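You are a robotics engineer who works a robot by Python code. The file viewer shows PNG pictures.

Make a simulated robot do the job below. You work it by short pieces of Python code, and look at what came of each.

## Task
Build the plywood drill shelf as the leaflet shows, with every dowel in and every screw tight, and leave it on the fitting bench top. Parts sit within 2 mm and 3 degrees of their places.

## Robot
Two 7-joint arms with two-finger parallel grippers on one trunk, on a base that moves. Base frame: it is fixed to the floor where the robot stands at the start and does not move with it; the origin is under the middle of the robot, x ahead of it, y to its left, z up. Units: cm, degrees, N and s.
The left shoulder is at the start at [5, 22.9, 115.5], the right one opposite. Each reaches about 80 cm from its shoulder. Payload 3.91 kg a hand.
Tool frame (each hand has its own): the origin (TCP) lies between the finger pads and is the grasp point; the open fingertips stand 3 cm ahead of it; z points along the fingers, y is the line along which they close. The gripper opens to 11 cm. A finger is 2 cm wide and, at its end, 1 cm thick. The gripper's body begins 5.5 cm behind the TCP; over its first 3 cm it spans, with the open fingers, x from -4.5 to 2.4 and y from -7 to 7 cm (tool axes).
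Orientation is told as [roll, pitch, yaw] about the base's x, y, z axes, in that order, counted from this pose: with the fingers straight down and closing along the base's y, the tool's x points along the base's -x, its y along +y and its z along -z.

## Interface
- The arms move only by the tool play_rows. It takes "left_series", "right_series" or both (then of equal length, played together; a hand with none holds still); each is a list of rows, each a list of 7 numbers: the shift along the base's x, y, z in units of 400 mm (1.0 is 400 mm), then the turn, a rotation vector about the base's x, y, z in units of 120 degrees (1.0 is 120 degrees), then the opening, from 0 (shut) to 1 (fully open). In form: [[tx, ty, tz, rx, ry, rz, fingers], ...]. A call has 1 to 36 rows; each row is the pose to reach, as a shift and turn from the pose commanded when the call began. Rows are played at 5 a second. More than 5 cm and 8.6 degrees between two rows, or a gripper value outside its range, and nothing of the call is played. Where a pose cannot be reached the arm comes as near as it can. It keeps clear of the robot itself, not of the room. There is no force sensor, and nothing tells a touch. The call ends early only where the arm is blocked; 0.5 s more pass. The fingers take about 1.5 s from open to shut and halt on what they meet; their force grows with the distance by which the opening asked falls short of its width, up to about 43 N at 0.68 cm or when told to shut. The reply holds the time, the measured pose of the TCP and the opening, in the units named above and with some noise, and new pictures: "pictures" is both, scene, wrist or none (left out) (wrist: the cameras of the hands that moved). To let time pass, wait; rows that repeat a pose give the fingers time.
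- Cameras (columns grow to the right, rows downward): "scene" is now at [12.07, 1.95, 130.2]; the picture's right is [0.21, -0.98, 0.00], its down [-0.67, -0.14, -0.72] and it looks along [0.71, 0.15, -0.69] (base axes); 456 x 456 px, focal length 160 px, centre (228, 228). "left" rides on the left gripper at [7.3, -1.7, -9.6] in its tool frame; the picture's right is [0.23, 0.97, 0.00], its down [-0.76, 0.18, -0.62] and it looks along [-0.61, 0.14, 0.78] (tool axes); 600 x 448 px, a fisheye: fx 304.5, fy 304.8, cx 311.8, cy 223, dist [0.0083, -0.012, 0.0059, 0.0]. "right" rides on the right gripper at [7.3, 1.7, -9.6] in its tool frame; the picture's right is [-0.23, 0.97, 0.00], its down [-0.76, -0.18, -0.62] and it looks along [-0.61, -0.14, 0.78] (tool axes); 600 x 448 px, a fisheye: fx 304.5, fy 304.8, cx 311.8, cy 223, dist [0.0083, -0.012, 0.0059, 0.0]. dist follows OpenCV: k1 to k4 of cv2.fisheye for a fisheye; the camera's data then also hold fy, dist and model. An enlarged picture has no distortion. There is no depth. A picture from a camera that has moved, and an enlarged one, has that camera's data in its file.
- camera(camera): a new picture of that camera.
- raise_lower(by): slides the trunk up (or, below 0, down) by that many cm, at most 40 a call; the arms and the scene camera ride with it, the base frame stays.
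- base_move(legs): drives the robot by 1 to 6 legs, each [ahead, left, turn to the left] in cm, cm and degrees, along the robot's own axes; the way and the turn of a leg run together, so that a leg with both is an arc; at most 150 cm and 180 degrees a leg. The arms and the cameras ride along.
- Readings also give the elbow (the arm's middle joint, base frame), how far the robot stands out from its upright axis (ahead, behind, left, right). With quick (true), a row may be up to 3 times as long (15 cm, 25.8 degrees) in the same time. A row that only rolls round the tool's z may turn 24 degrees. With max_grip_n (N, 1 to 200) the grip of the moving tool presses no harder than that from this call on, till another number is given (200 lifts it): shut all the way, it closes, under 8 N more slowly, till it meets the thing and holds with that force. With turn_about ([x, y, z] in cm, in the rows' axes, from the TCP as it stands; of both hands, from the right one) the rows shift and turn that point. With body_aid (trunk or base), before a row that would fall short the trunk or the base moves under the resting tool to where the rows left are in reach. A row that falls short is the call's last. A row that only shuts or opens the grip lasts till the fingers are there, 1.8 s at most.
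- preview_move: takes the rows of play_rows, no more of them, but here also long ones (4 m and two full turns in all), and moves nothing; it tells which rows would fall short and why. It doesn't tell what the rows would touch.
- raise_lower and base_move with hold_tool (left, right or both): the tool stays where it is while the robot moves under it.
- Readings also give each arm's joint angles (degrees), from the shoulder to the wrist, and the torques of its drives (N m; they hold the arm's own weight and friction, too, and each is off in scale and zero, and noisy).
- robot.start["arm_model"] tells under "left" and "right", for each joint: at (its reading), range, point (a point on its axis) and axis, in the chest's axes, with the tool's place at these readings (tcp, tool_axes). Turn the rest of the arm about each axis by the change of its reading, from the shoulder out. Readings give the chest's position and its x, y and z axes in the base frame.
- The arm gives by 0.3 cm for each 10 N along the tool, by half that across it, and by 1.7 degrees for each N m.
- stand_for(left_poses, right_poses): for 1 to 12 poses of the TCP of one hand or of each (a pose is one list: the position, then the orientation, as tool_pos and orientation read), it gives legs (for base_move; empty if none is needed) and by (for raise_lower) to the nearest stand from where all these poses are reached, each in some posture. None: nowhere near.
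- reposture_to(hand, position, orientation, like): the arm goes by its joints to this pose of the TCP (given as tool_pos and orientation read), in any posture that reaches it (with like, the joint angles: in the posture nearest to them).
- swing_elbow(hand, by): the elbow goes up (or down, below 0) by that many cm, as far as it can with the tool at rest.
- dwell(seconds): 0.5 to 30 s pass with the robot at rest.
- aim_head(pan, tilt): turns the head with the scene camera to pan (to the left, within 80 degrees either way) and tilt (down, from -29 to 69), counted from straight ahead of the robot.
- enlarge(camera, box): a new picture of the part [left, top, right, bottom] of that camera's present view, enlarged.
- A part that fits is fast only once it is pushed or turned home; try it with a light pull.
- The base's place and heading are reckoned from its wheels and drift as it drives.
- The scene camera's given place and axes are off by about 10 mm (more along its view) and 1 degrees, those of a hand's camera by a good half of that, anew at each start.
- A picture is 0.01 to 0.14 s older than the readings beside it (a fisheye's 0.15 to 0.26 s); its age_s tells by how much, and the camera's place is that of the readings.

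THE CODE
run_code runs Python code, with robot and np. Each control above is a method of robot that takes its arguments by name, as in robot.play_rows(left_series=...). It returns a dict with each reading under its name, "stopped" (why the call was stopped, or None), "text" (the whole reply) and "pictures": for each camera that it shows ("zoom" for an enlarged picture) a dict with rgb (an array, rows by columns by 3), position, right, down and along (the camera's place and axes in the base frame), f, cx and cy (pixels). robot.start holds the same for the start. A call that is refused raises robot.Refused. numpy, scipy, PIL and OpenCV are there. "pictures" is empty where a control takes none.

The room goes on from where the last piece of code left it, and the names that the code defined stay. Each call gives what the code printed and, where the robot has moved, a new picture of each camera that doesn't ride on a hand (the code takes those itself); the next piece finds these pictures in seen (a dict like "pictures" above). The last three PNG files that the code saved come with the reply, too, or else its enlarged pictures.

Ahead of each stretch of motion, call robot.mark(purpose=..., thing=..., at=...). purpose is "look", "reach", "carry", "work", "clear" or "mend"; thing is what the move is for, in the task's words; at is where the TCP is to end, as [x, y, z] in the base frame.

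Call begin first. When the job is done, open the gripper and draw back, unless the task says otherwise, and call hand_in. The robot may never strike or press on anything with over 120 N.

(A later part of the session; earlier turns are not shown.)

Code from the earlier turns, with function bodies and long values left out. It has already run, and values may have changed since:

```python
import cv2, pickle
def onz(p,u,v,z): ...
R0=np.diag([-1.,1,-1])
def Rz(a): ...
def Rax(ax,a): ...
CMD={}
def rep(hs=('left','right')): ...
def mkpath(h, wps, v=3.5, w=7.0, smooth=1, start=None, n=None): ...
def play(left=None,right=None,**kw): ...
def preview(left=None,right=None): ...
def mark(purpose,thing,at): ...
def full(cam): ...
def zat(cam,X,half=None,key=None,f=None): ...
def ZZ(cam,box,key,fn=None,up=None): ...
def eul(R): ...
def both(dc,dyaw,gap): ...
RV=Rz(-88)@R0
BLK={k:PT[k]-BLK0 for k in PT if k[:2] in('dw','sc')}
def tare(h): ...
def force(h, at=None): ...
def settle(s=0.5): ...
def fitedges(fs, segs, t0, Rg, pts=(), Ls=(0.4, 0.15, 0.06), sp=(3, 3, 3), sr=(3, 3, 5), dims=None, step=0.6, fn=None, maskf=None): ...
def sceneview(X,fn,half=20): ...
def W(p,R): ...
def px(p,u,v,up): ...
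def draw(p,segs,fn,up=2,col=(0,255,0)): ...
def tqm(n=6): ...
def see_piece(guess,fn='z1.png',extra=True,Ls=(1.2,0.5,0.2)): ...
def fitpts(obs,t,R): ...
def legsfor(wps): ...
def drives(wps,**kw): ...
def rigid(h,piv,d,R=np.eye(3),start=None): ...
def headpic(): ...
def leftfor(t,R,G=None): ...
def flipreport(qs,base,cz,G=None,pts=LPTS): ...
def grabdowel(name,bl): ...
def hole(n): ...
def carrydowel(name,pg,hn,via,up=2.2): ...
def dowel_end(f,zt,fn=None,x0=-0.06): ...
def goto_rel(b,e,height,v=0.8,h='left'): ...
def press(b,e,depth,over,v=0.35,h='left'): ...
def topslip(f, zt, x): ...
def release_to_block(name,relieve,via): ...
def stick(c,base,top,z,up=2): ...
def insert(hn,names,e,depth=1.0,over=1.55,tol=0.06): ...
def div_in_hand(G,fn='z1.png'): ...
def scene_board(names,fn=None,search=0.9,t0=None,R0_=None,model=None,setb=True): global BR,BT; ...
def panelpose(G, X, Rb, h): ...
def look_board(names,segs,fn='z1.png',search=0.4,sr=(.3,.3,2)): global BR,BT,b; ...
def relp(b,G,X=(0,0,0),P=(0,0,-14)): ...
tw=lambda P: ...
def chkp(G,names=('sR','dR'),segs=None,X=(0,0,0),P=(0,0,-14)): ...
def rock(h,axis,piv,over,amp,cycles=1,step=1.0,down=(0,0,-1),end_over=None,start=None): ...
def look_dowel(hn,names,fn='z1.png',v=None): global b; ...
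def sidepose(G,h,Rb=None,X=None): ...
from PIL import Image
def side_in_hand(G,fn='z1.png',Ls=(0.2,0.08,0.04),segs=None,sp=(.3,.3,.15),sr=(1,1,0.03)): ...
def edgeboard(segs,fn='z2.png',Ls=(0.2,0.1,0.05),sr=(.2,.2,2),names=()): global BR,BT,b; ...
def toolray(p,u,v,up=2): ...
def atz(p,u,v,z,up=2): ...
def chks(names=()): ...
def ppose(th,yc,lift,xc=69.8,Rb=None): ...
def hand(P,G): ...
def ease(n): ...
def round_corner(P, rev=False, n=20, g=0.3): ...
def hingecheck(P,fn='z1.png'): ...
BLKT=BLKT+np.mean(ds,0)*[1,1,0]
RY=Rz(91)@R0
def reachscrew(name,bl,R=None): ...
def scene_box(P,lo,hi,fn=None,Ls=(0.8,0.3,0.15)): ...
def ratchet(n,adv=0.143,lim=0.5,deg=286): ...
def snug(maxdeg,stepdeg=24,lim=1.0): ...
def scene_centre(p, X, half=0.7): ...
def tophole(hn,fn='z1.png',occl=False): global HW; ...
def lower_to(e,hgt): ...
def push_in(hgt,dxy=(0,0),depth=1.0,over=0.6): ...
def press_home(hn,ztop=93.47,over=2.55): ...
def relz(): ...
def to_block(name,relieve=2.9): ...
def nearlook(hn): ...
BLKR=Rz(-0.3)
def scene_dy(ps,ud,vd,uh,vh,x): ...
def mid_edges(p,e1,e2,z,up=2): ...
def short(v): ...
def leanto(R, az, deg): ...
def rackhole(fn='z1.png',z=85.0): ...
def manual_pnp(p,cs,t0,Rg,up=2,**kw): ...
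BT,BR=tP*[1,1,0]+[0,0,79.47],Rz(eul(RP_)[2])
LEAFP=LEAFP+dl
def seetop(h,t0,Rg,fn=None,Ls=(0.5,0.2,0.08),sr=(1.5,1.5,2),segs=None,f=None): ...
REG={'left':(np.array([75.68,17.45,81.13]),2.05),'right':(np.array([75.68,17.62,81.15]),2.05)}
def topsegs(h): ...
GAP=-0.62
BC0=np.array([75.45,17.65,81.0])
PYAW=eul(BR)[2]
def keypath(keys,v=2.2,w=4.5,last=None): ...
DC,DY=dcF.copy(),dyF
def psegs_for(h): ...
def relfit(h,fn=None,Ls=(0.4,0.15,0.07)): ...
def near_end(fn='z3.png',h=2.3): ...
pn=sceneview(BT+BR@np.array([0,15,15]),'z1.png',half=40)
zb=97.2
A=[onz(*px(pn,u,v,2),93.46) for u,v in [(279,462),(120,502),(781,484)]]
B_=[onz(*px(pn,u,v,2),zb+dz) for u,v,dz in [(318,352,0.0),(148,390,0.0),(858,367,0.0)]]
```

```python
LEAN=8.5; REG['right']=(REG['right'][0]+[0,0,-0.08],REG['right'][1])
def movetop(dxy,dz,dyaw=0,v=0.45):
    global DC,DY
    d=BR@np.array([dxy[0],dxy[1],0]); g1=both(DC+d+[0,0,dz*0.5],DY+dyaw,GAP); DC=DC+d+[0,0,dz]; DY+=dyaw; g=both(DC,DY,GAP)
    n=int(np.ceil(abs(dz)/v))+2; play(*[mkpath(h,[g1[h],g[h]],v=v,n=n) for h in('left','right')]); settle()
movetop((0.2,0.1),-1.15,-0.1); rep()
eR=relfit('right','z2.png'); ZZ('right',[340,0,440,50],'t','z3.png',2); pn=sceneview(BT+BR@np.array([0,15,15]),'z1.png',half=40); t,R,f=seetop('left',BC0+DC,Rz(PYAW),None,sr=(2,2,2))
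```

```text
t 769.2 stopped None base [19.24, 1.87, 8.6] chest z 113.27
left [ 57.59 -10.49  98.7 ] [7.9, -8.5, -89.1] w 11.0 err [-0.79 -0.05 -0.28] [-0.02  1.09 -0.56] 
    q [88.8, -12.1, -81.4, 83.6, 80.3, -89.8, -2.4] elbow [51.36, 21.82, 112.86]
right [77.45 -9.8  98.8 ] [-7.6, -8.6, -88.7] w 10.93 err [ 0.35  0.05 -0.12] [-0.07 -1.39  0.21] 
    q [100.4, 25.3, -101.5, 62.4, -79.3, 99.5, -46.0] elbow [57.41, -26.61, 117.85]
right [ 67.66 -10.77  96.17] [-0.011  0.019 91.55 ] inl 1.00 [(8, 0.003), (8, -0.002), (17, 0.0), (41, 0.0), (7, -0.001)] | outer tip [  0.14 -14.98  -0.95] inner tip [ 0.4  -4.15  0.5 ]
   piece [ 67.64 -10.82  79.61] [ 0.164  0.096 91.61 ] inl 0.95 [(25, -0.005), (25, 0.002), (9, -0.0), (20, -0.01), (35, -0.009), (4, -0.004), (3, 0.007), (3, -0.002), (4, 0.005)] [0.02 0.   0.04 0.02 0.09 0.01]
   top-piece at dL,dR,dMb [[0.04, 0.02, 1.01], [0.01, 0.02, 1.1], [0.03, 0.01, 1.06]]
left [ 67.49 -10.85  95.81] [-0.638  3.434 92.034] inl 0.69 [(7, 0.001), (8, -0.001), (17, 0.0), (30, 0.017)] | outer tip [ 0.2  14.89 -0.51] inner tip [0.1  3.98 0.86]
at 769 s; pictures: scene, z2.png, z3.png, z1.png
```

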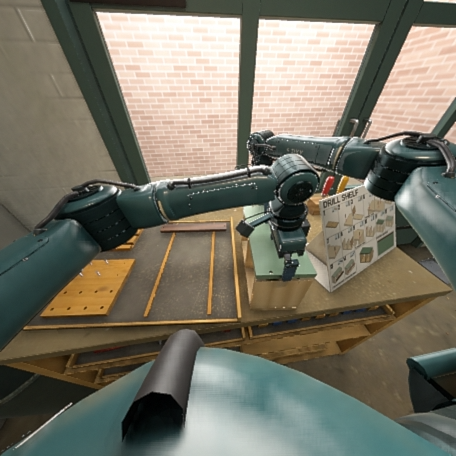

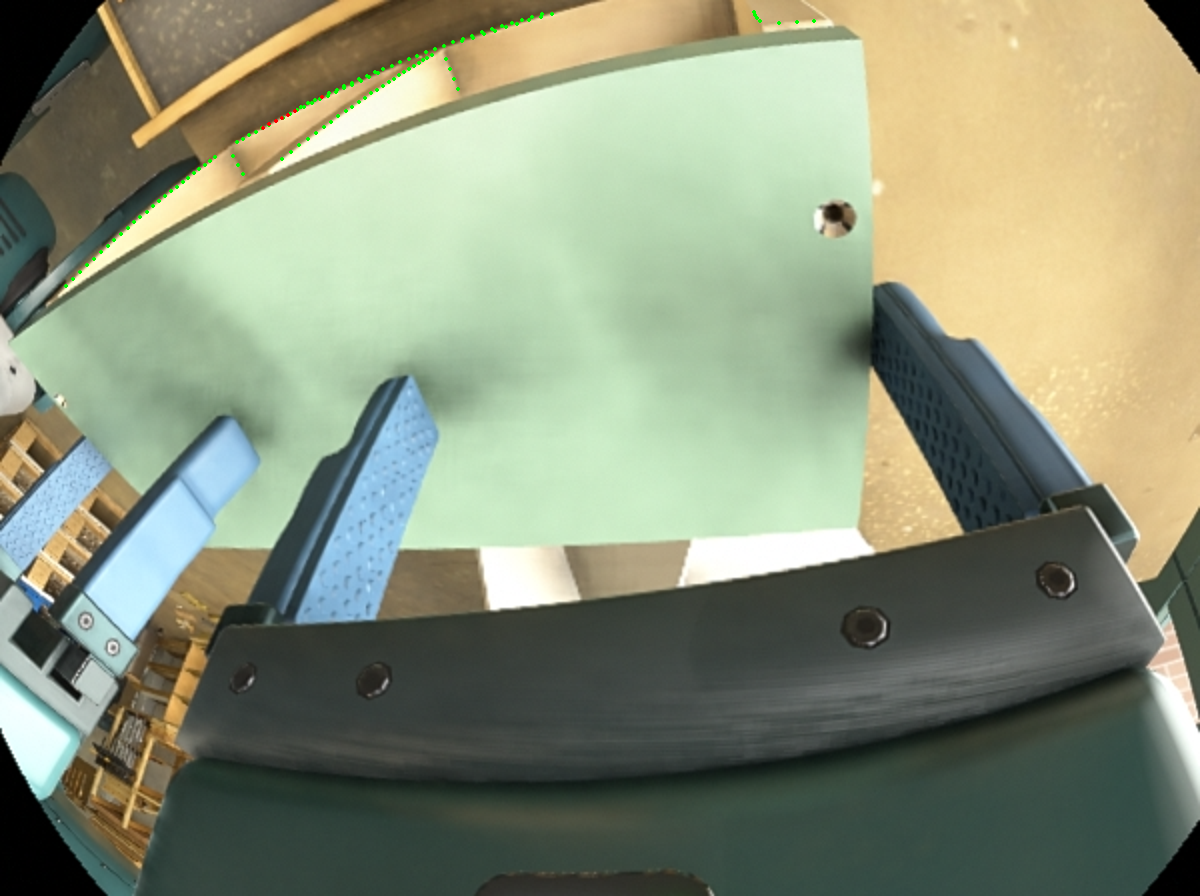

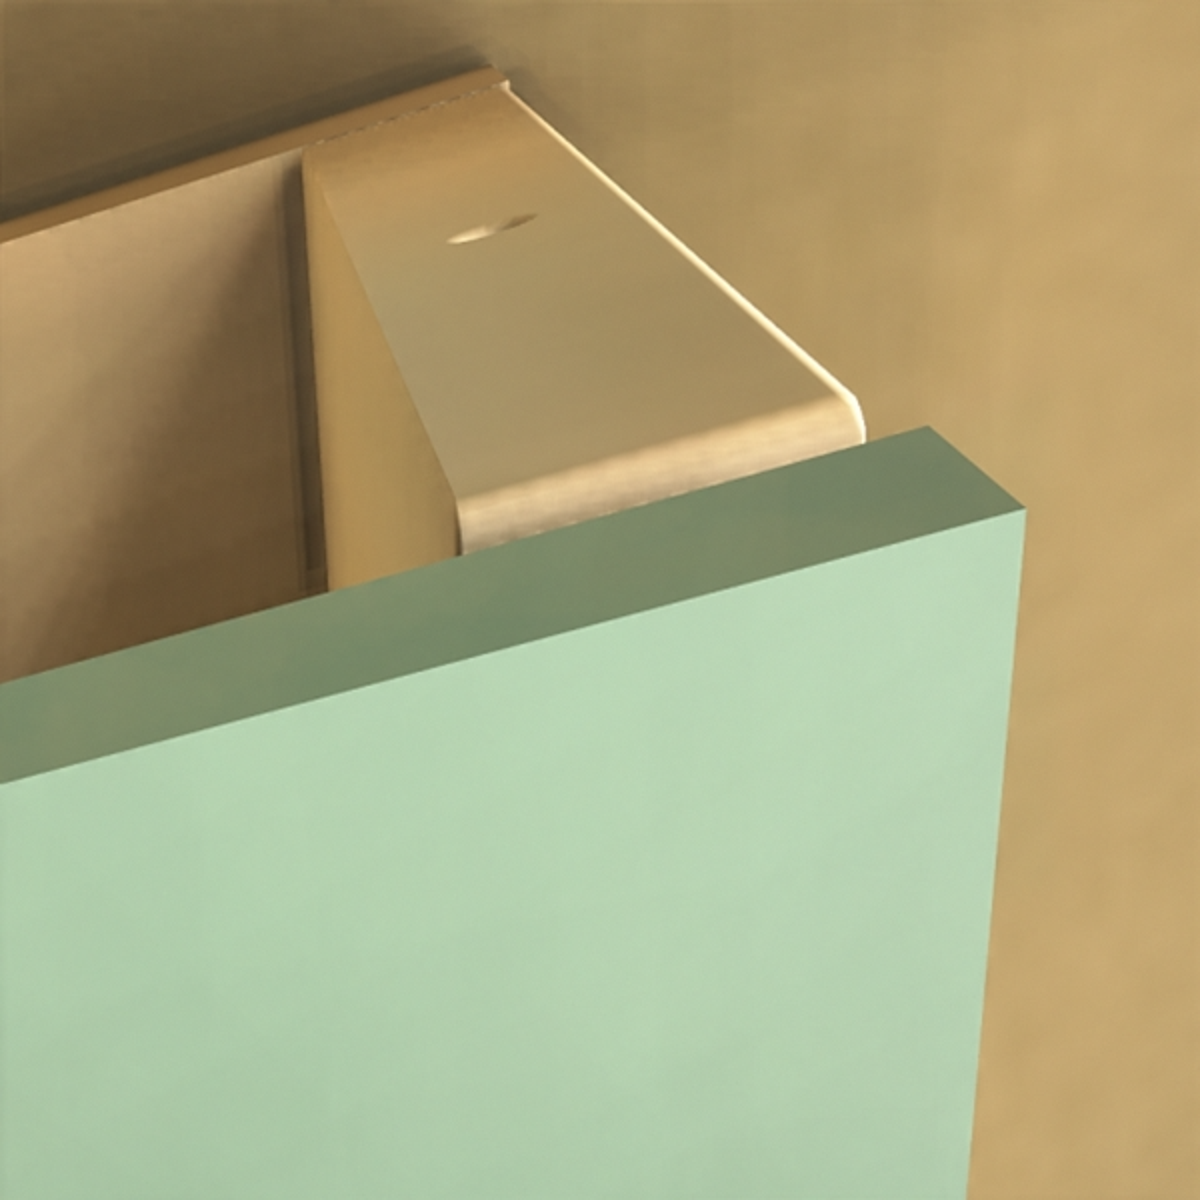

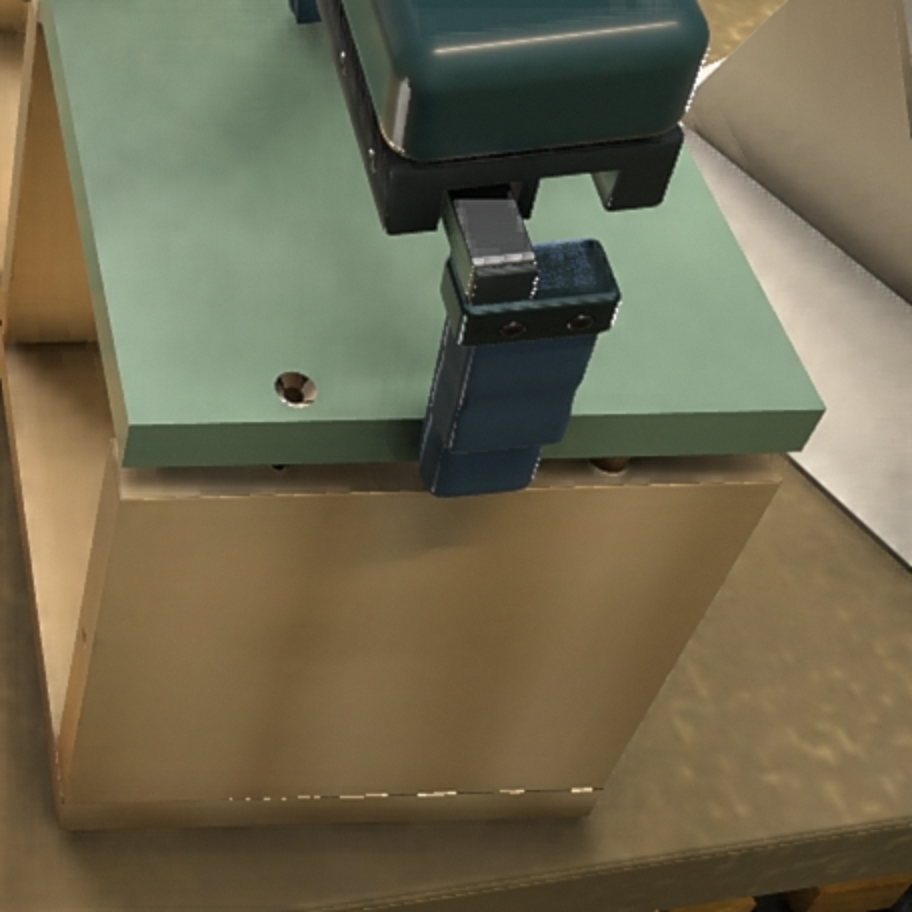

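```python
tare('left'); tare('right'); mark('work','green top',CMD['right'][0]+[0,0,-1.0])
movetop((-0.03,0.0),-0.85,0,v=0.2); rep(); print(force('left').round(1),force('right').round(1))
eR=relfit('right','z2.png'); ZZ('right',[340,0,440,50],'t','z3.png',2); pn=sceneview(BT+BR@np.array([0,15,15]),'z1.png',half=40)
```

```text
t 771.3 stopped None base [19.24, 1.87, 8.6] chest z 113.27
left [ 57.69 -10.59  98.07] [7.5, -8.7, -89.1] w 11.0 err [-0.69 -0.12 -0.06] [-0.23  1.48 -0.62] 
    q [88.1, -12.1, -81.9, 83.2, 80.0, -89.4, -2.8] elbow [50.92, 21.43, 112.45]
right [77.52 -9.81 98.21] [-7.4, -8.7, -88.8] w 10.93 err [0.42 0.07 0.14] [-0.17 -1.59  0.15] 
    q [99.8, 25.4, -101.7, 62.6, -79.7, 98.7, -45.9] elbow [57.38, -26.67, 117.56]
[ 0.1 -1.9 -4.9] [-0.1  0.2 -4. ]
right [ 67.62 -10.76  95.33] [-0.218 -0.009 91.568] inl 1.00 [(7, 0.002), (8, -0.001), (17, 0.001), (41, 0.0), (7, 0.001)] | outer tip [  0.13 -14.98  -0.97] inner tip [ 0.41 -4.15  0.46]
   piece [ 67.8  -10.72  79.72] [-0.798 -0.032 91.595] inl 0.97 [(24, -0.003), (24, 0.0), (10, 0.007), (21, -0.009), (35, -0.009), (4, -0.006), (3, 0.007), (3, -0.009), (5, 0.005)] [0.02 0.   0.04 0.02 0.1  0.01]
   top-piece at dL,dR,dMb [[-0.02, -0.03, 0.26], [-0.04, -0.03, -0.03], [-0.03, -0.03, 0.11]]
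at 771 s; pictures: scene, z2.png, z3.png, z1.png
```

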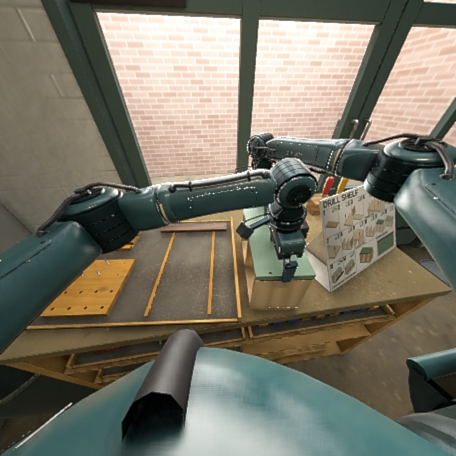

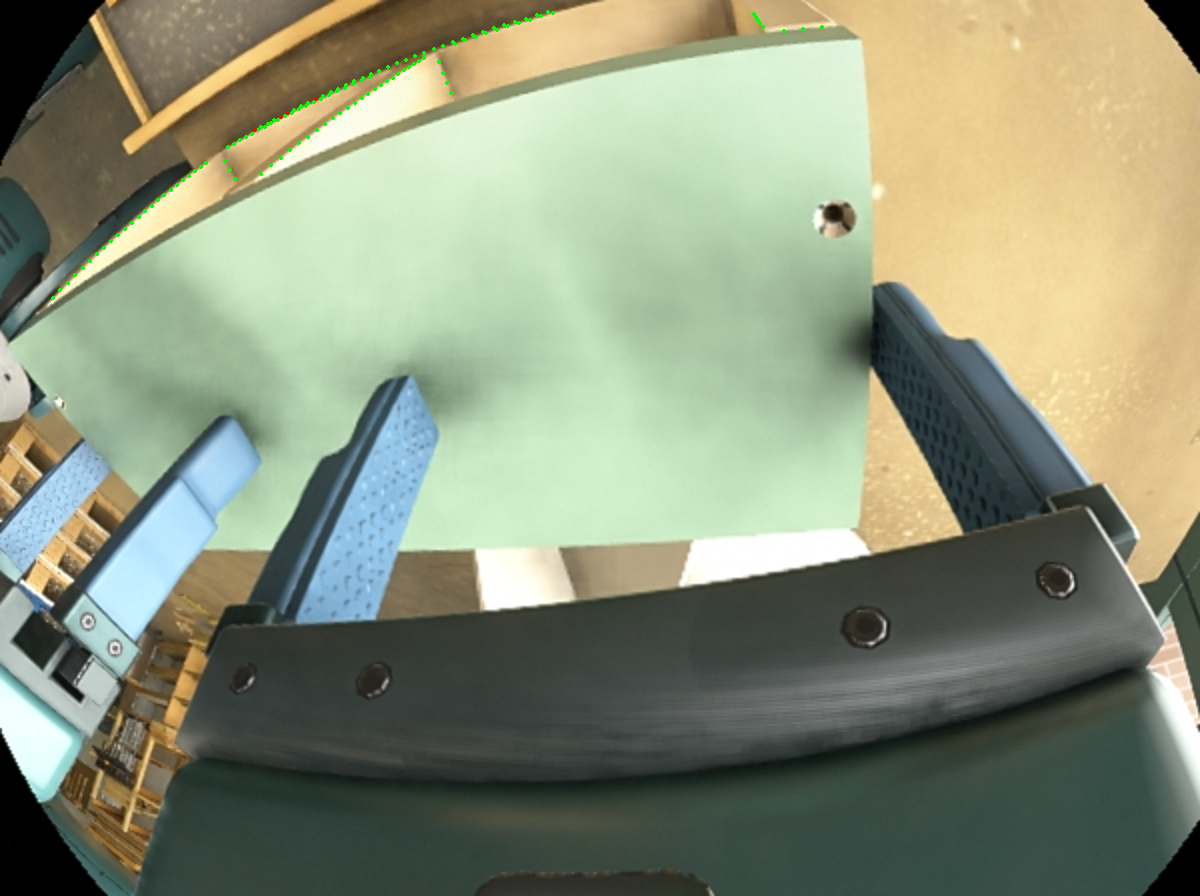

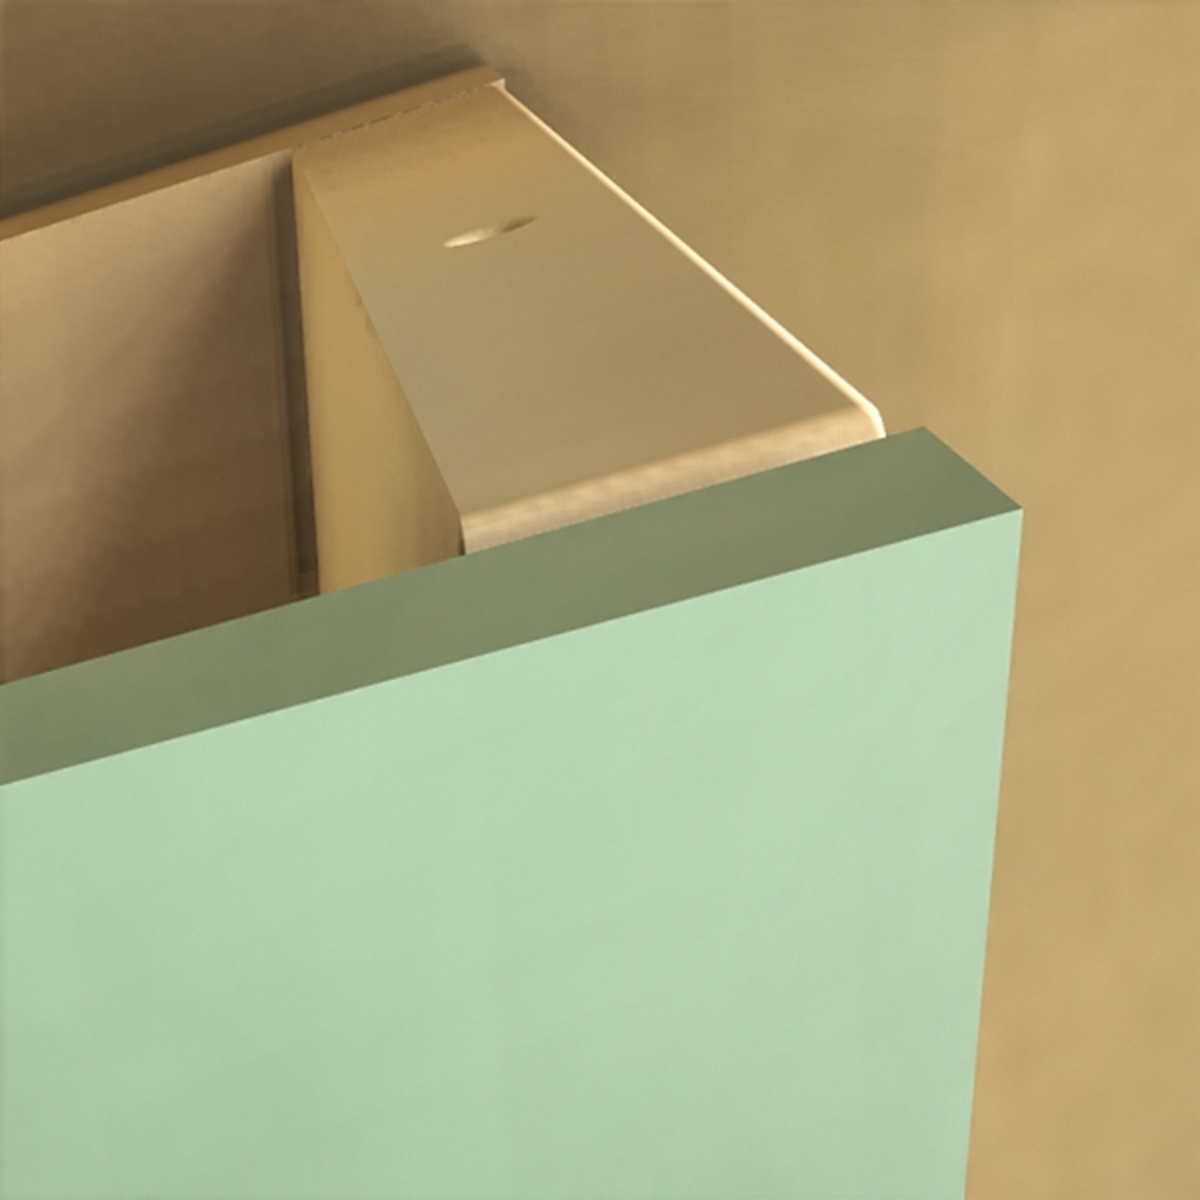

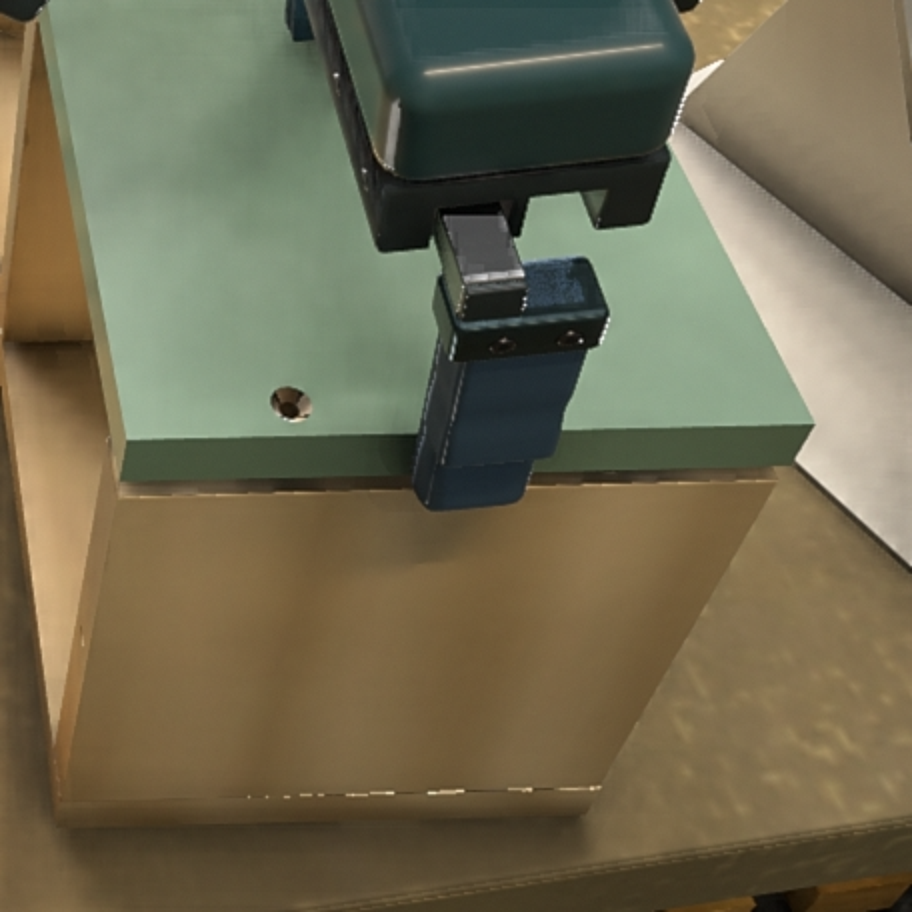

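```python
def presspose(h,z,y=10.5,x=-1.2,tilt=4,g=0.15):
    s=1 if h=='left' else -1; R=Rz(PYAW)@Rax([1,0,0],-s*tilt)@R0@Rz(180); tip=np.array([67.65,-10.72,z])+Rz(PYAW)@np.array([x,s*y,0]); return [tip-R@np.array([0,0,3.0]),R,g]
g0=both(DC+[0,0,-0.35],DY,GAP); g1=both(DC+[0,0,0.1],DY,0.45); g2=both(DC+[0,0,1.9],DY,0.45)
P_={h:mkpath(h,[g0[h]+[0.2],g1[h]+[0.45],g2[h]+[1.0],presspose(h,96.2)+[1.5]],w=5,n=16) for h in('left','right')}
tx=preview(P_['left'],P_['right']); print(tx)
if 'every row' in tx:
    play(P_['left'],P_['right']); rep(); tare('left'); tare('right')
    fL,fR=full('left'),full('right'); Image.fromarray(np.hstack([fL['rgb'],fR['rgb']])).save('z2.png'); pn=sceneview(BT+BR@np.array([0,15,15]),'z1.png',half=40)
```

```text
every row is in reach
t 774.9 stopped None base [19.24, 1.87, 8.6] chest z 113.27
left [ 56.78 -11.99  99.04] [3.9, -0.2, -88.8] w 1.62 err [-0.19  0.2  -0.15] [-0.2   0.1  -0.24] 
    q [90.8, -20.4, -81.6, 72.1, 84.4, -97.3, -5.6] elbow [50.3, 17.25, 114.3]
right [ 78.31 -11.7   99.23] [-4.1, -0.4, -88.5] w 1.65 err [-0.08 -0.05  0.04] [-0.4   0.09  0.06] 
    q [99.7, 32.1, -98.3, 66.3, -78.8, 93.8, -49.0] elbow [56.28, -30.15, 117.87]
at 775 s; pictures: scene, z2.png, z1.png
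```

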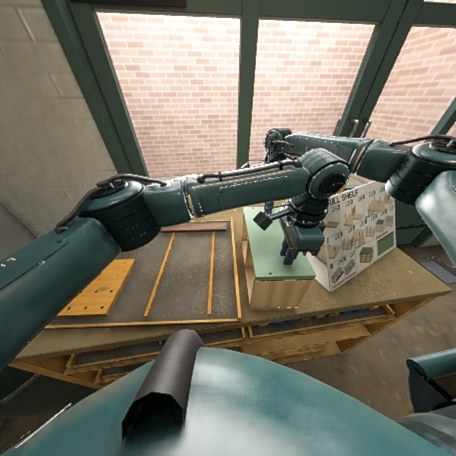

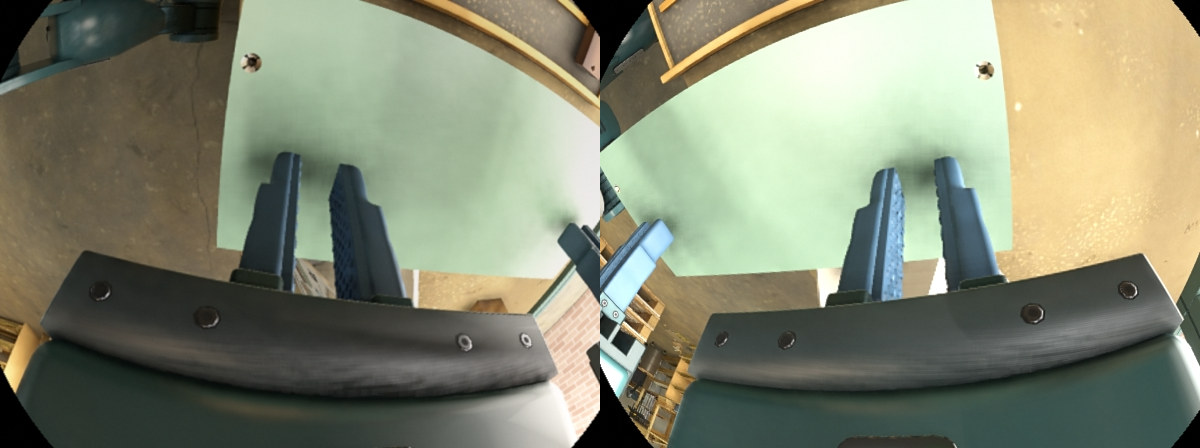

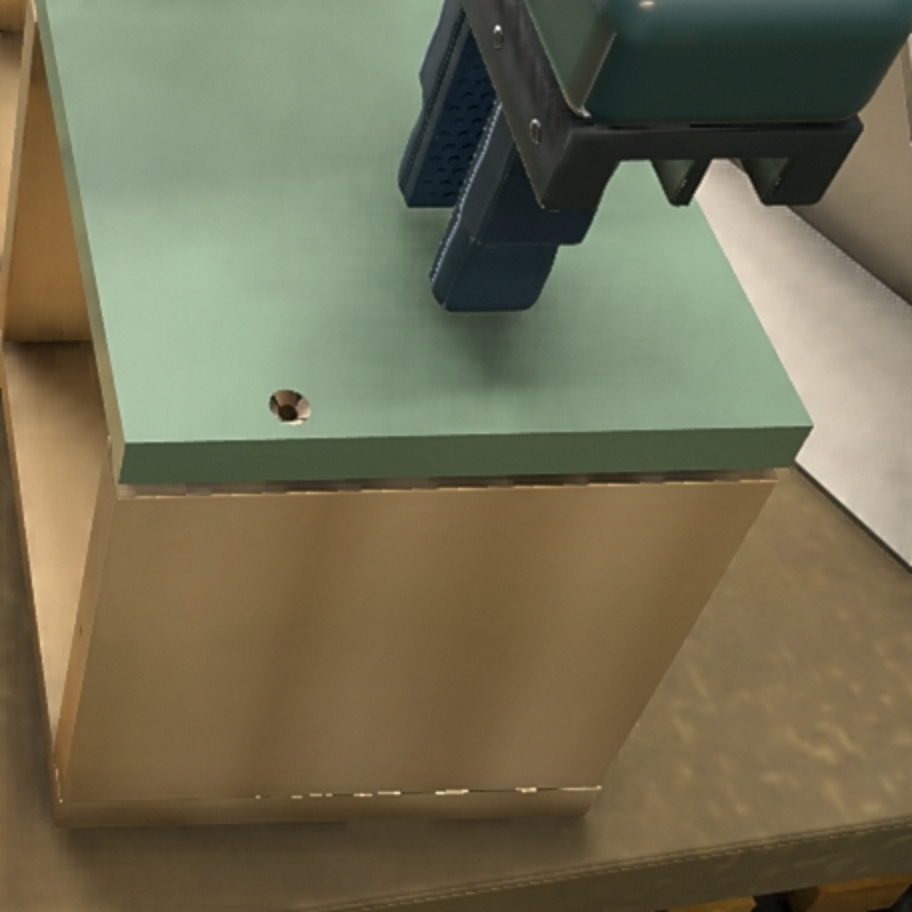

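```python
mark('work','green top',presspose('right',95.0)[0])
r=play(*[mkpath(h,[presspose(h,95.6)+[0.5],presspose(h,92.75)+[0.35]]) for h in('left','right')]); settle(); rep(); print(force('left').round(1),force('right').round(1))
pn=sceneview(BT+BR@np.array([0,15,15]),'z1.png',half=40); sceneview(BT+BR@np.array([7,-6,10]),'z2.png',half=30)
```

```text
t 777.8 stopped None base [19.24, 1.87, 8.6] chest z 113.19
left [ 56.78 -12.14  98.03] [4.7, -0.6, -88.8] w 1.5 err [-0.19  0.05  2.29] [-0.58 -0.71 -0.24] 
    q [89.2, -20.3, -82.5, 72.1, 82.8, -96.0, -5.9] elbow [50.28, 17.27, 113.1]
right [ 78.33 -11.74  98.07] [-2.2, 0.0, -88.6] w 1.6 err [-0.06 -0.09  2.33] [ 0.04 -1.8  -0.04] 
    q [98.2, 33.0, -98.3, 67.6, -80.5, 91.0, -48.6] elbow [56.14, -30.92, 116.77]
[ -8.3  -1.7 -47.8] [  2.9   5.9 -38.1]
at 778 s; pictures: scene, z1.png, z2.png
```

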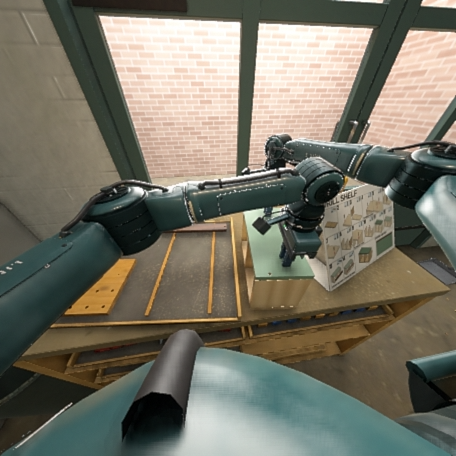

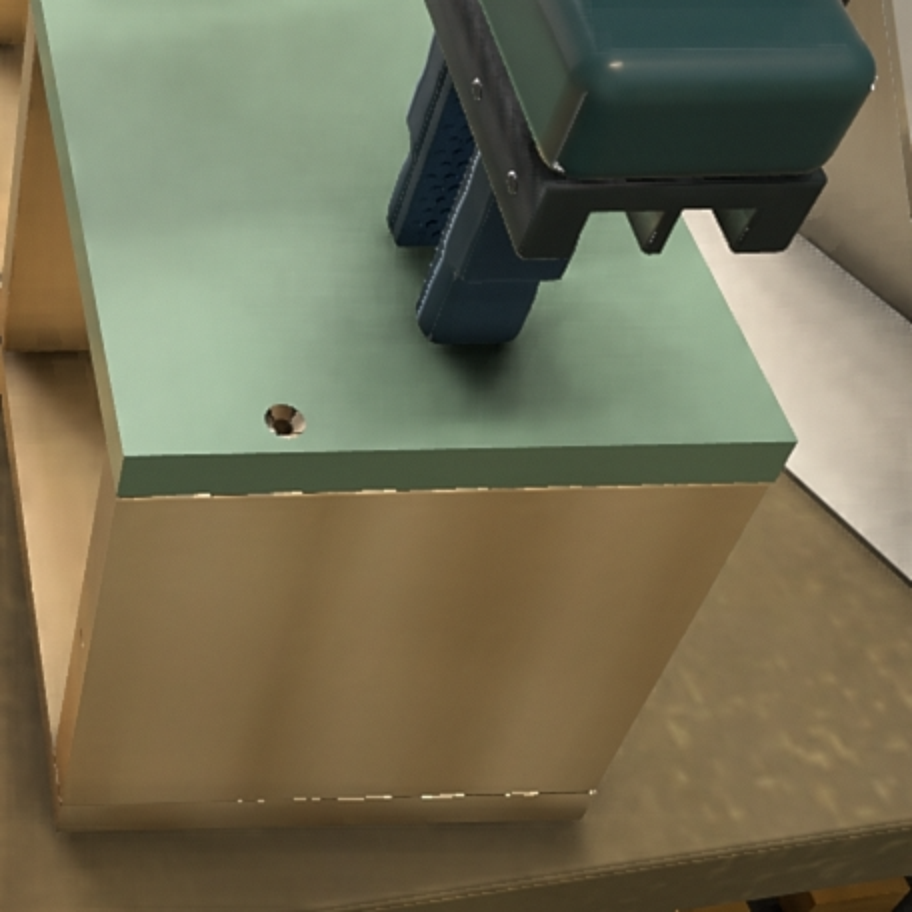

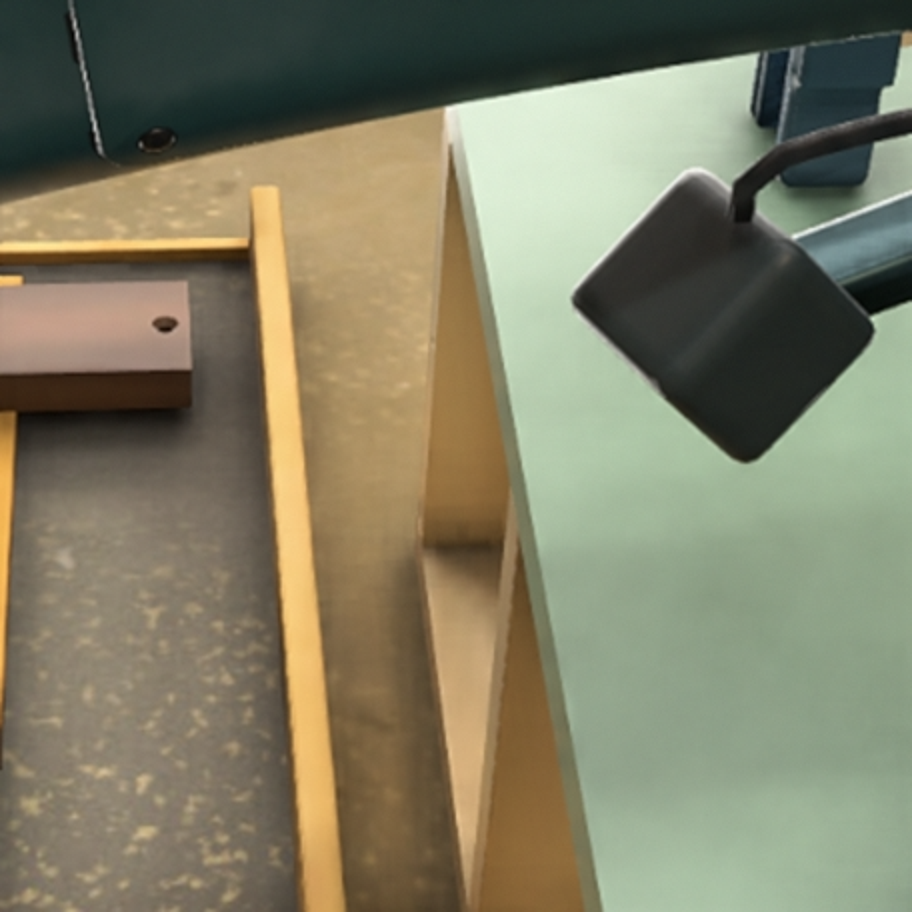

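```python
r=play(left=mkpath('left',[presspose('left',92.65)+[0.2]],n=3),right=mkpath('right',[presspose('right',92.3)+[0.2]],n=3)); settle(); rep(); print(force('left').round(1),force('right').round(1))
f=full('right'); t,R,_=seetop('right',BT+[0,0,15.5],BR,'z2.png',segs=[((-6.8,-15,0),(5,-15,0)),((-7,-14.7,0),(-7,8,0)),((7,-2,0),(7,12,0))],f=f)
```

```text
t 779.1 stopped None base [19.24, 1.87, 8.6] chest z 113.32
left [ 56.76 -12.14  98.04] [4.7, -0.7, -88.9] w 1.46 err [-0.21  0.05  2.4 ] [-0.68 -0.72 -0.34] 
    q [89.2, -20.3, -82.6, 72.1, 82.6, -96.0, -5.9] elbow [50.28, 17.27, 113.1]
right [ 78.32 -11.73  98.05] [-1.6, -0.1, -88.8] w 1.59 err [-0.07 -0.08  2.76] [-0.04 -2.4  -0.24] 
    q [98.2, 33.0, -98.3, 67.9, -80.8, 90.7, -48.2] elbow [56.2, -30.82, 116.87]
[ -9.3  -1.8 -48.3] [  5.3   8.5 -46.2]
right [ 67.63 -10.79  94.98] [-0.287 -0.2   91.549] inl 0.97 [(19, 0.0), (29, 0.0), (18, -0.0)] | outer tip [ -1.07 -11.4    0.01] inner tip [-1.06 -9.81  0.06]
at 779 s; pictures: scene, z2.png
```

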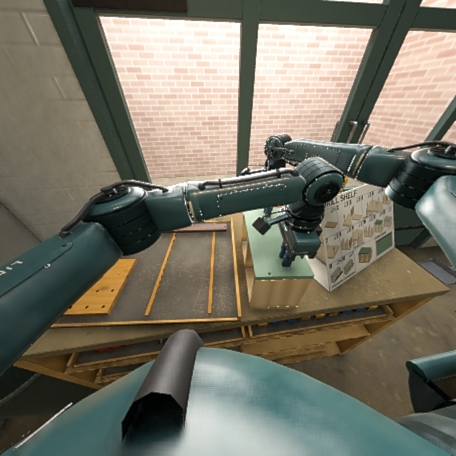

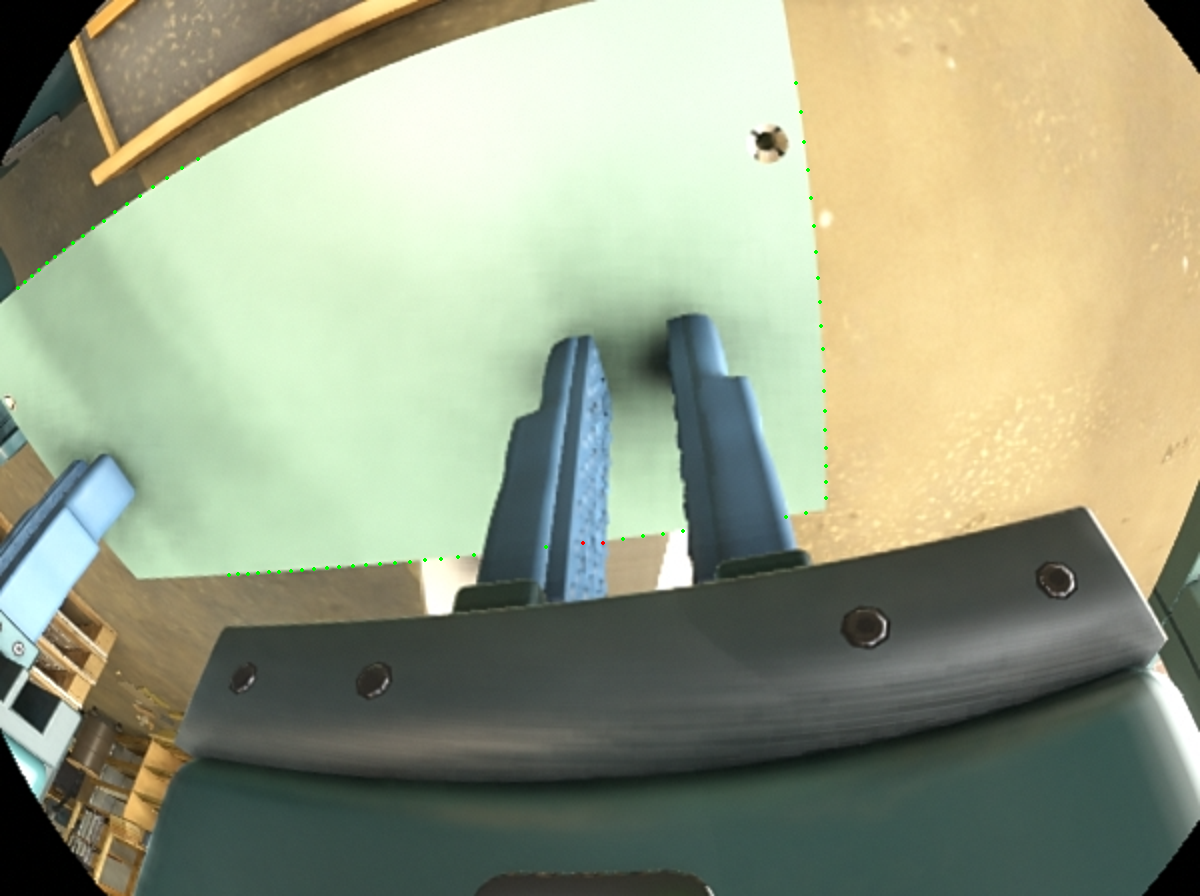

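```python
BT=np.array([67.65,-10.75,79.47]); BR=Rz(91.55)
pL,RL,_=CMD['left']; pR,RR,_=CMD['right']; pk,Rk=W(np.array([40,-29,-1.0]),Rz(-160)@R0)
look=np.array([66,9,97.5])
pl=mkpath('left',[(pL+[0,0,3.0],None,None,1.2),(pL+[1,3,6],None,0.2,2.0),(look,RV,0.2)],v=3.8)
pr=mkpath('right',[(pR+[0,0,3.0],None,None,1.2),(pR+[0,0,14],None,0.42,3.0),(pk,leanto(Rk,-20,8),0.42)],v=3.0,w=7,n=len(pl)+2)
print([round(float(np.linalg.norm(LEAFP-(x[0]+x[1]@[0,0,3]),axis=1).min()),1) for x in pr]); tx=preview(pl,pr); print(tx)
if 'every row' in tx:
    mark('reach','screw',BLKT+BLKR@BLK['sc5']+[-1,0,2.3]); play(pl,pr); settle(); rep()
    f=full('left'); Image.fromarray(f['rgb']).save('z2.png'); ims=[zat('left',BT+BR@np.array([7,y,z],float),half=22,f=f)['rgb'] for z in(14,0) for y in(14.25,0,-14.25)]
    Image.fromarray(np.vstack([np.hstack(ims[:3]),np.hstack(ims[3:])])).save('z1.png')
```

```text
[17.4, 16.7, 15.7, 14.4, 13.8, 13.3, 11.6, 10.0, 8.7, 7.8, 7.5, 7.9, 8.9, 9.6]
every row is in reach
t 783.0 stopped None base [19.24, 1.87, 8.6] chest z 113.18
left [65.96  8.98 97.59] [-0.2, -0.2, -88.2] w 2.19 err [-0.04 -0.02  0.09] [-0.21  0.19 -0.2 ] 
    q [88.3, 11.4, -81.6, 82.3, 87.5, -97.7, -26.3] elbow [49.93, 34.29, 112.41]
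right [ 63.18 -21.05 112.2 ] [6.0, 5.2, -150.9] w 4.54 err [ 0.05 -0.23 -0.12] [-0.02  0.08  0.22] 
    q [124.8, 62.4, -97.6, 111.2, -74.3, 104.0, 29.0] elbow [44.51, -43.83, 122.1]
at 783 s; pictures: scene, z2.png, z1.png
```

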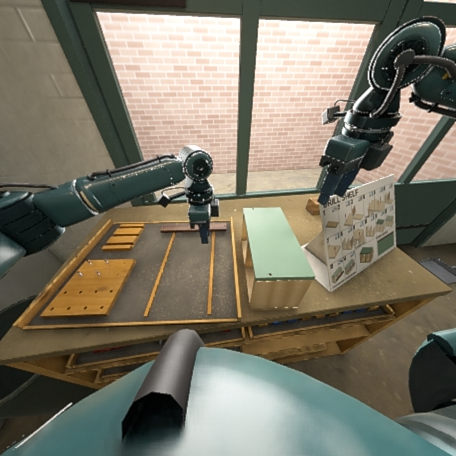

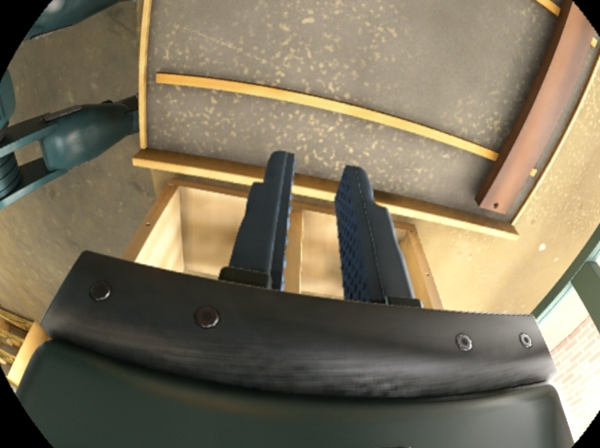

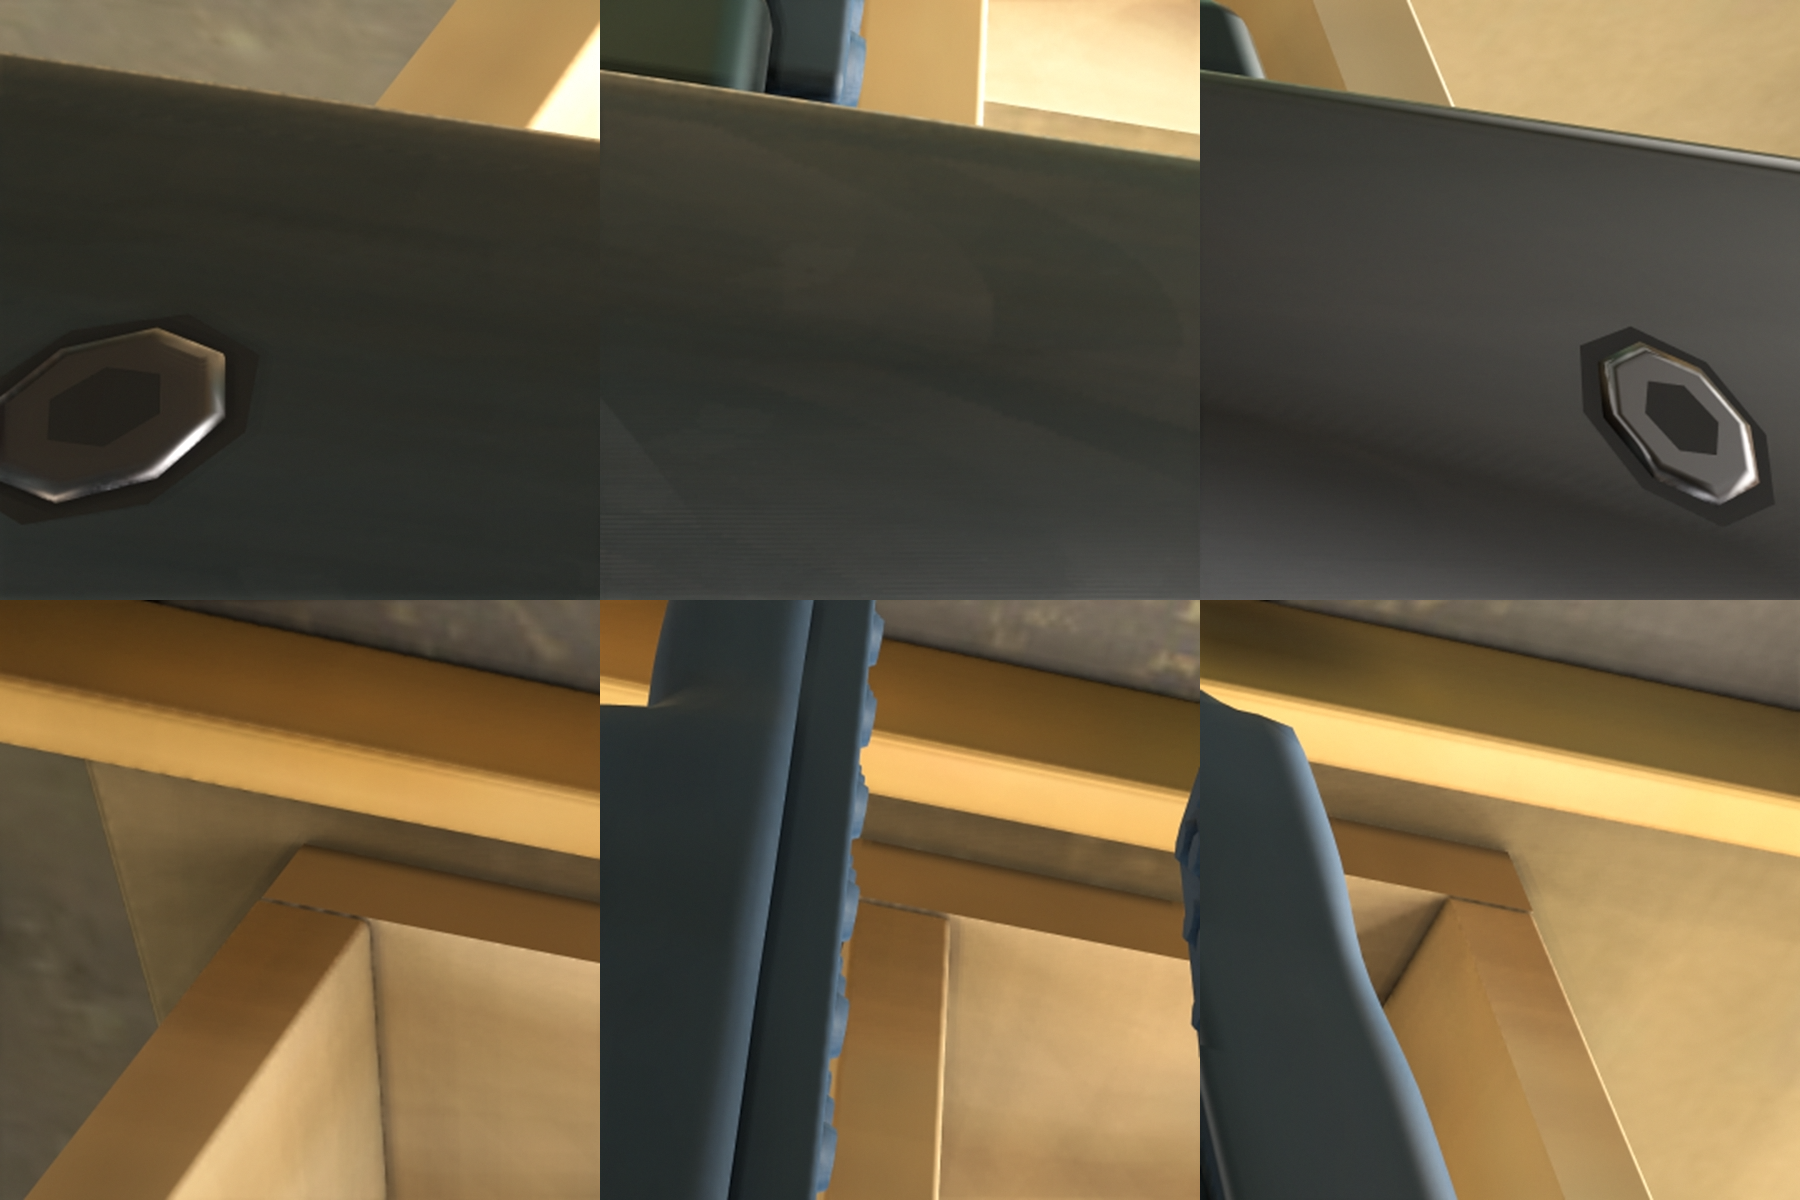

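```python
rep()
f=full('scene'); Image.fromarray(cv2.resize(f['rgb'],None,fx=2,fy=2,interpolation=cv2.INTER_CUBIC)).save('z1.png')
fl=full('left'); Image.fromarray(fl['rgb']).save('z2.png')
for n in ['sc1','sc2','sc4','sc5']: print(n,(BLKT+BLKR@BLK[n]).round(2))
print(eul(RV),eul(RY),CMD['left'],hole('TsL'),hole('TsR'))
```

```text
t 783.0 stopped None base [19.24, 1.87, 8.6] chest z 113.18
left [65.96  8.98 97.59] [-0.2, -0.2, -88.2] w 2.19 err [-0.04 -0.02  0.09] [-0.21  0.19 -0.2 ] 
    q [88.3, 11.4, -81.6, 82.3, 87.5, -97.7, -26.3] elbow [49.93, 34.29, 112.41]
right [ 63.18 -21.05 112.2 ] [6.0, 5.2, -150.9] w 4.54 err [ 0.05 -0.23 -0.12] [-0.02  0.08  0.22] 
    q [124.8, 62.4, -97.6, 111.2, -74.3, 104.0, 29.0] elbow [44.51, -43.83, 122.1]
sc1 [64.23 46.4  82.62]
sc2 [64.02 52.39 82.62]
sc4 [69.23 46.59 82.62]
sc5 [69.02 52.57 82.62]
[180.   0.  92.] [180.   0. -89.] [array([66. ,  9. , 97.5]), array([[-0.035,  0.999,  0.   ],
       [ 0.999,  0.035,  0.   ],
       [ 0.   ,  0.   , -1.   ]]), 0.2] [53.311 -7.637 93.47 ] [81.8   -6.866 93.47 ]
at 783 s; pictures: z1.png, z2.png
```

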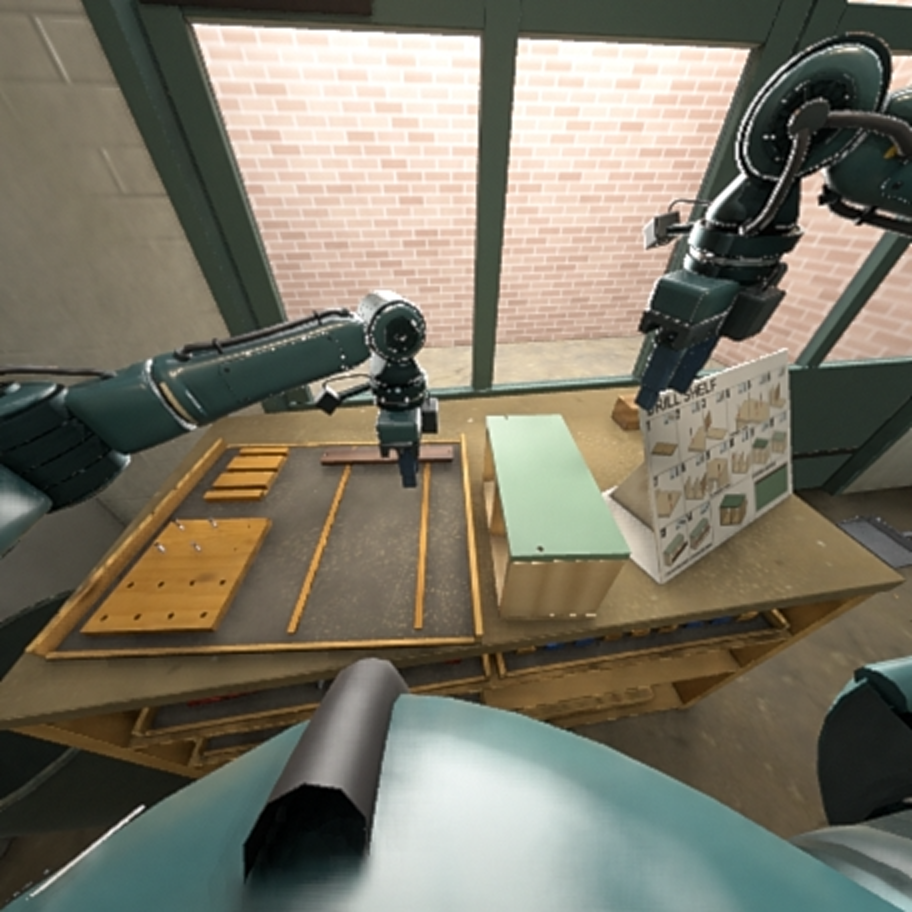

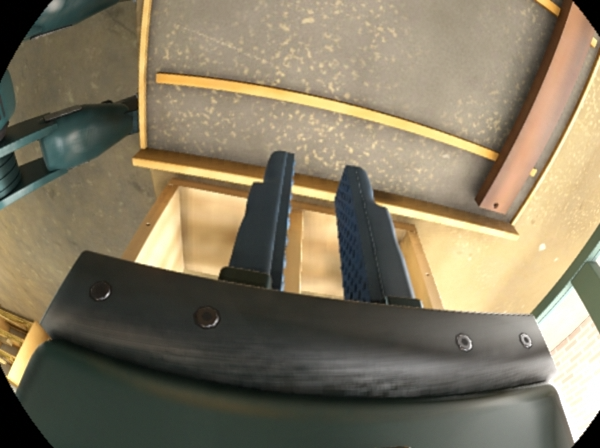

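```python
X=BLKT+BLKR@np.array([13,10,0.5])
p=sceneview(X,'z1.png',half=30)
print(p['rgb'].shape)
segs=[(BLKT+BLKR@BLK[n],BLKT+BLKR@BLK[n]-[0,0,2]) for n in ['sc1','sc2','sc4','sc5']]
draw(p,segs,'z2.png',up=2)
```

```text
(456, 456, 3)
at 783 s; pictures: z1.png, z2.png
```

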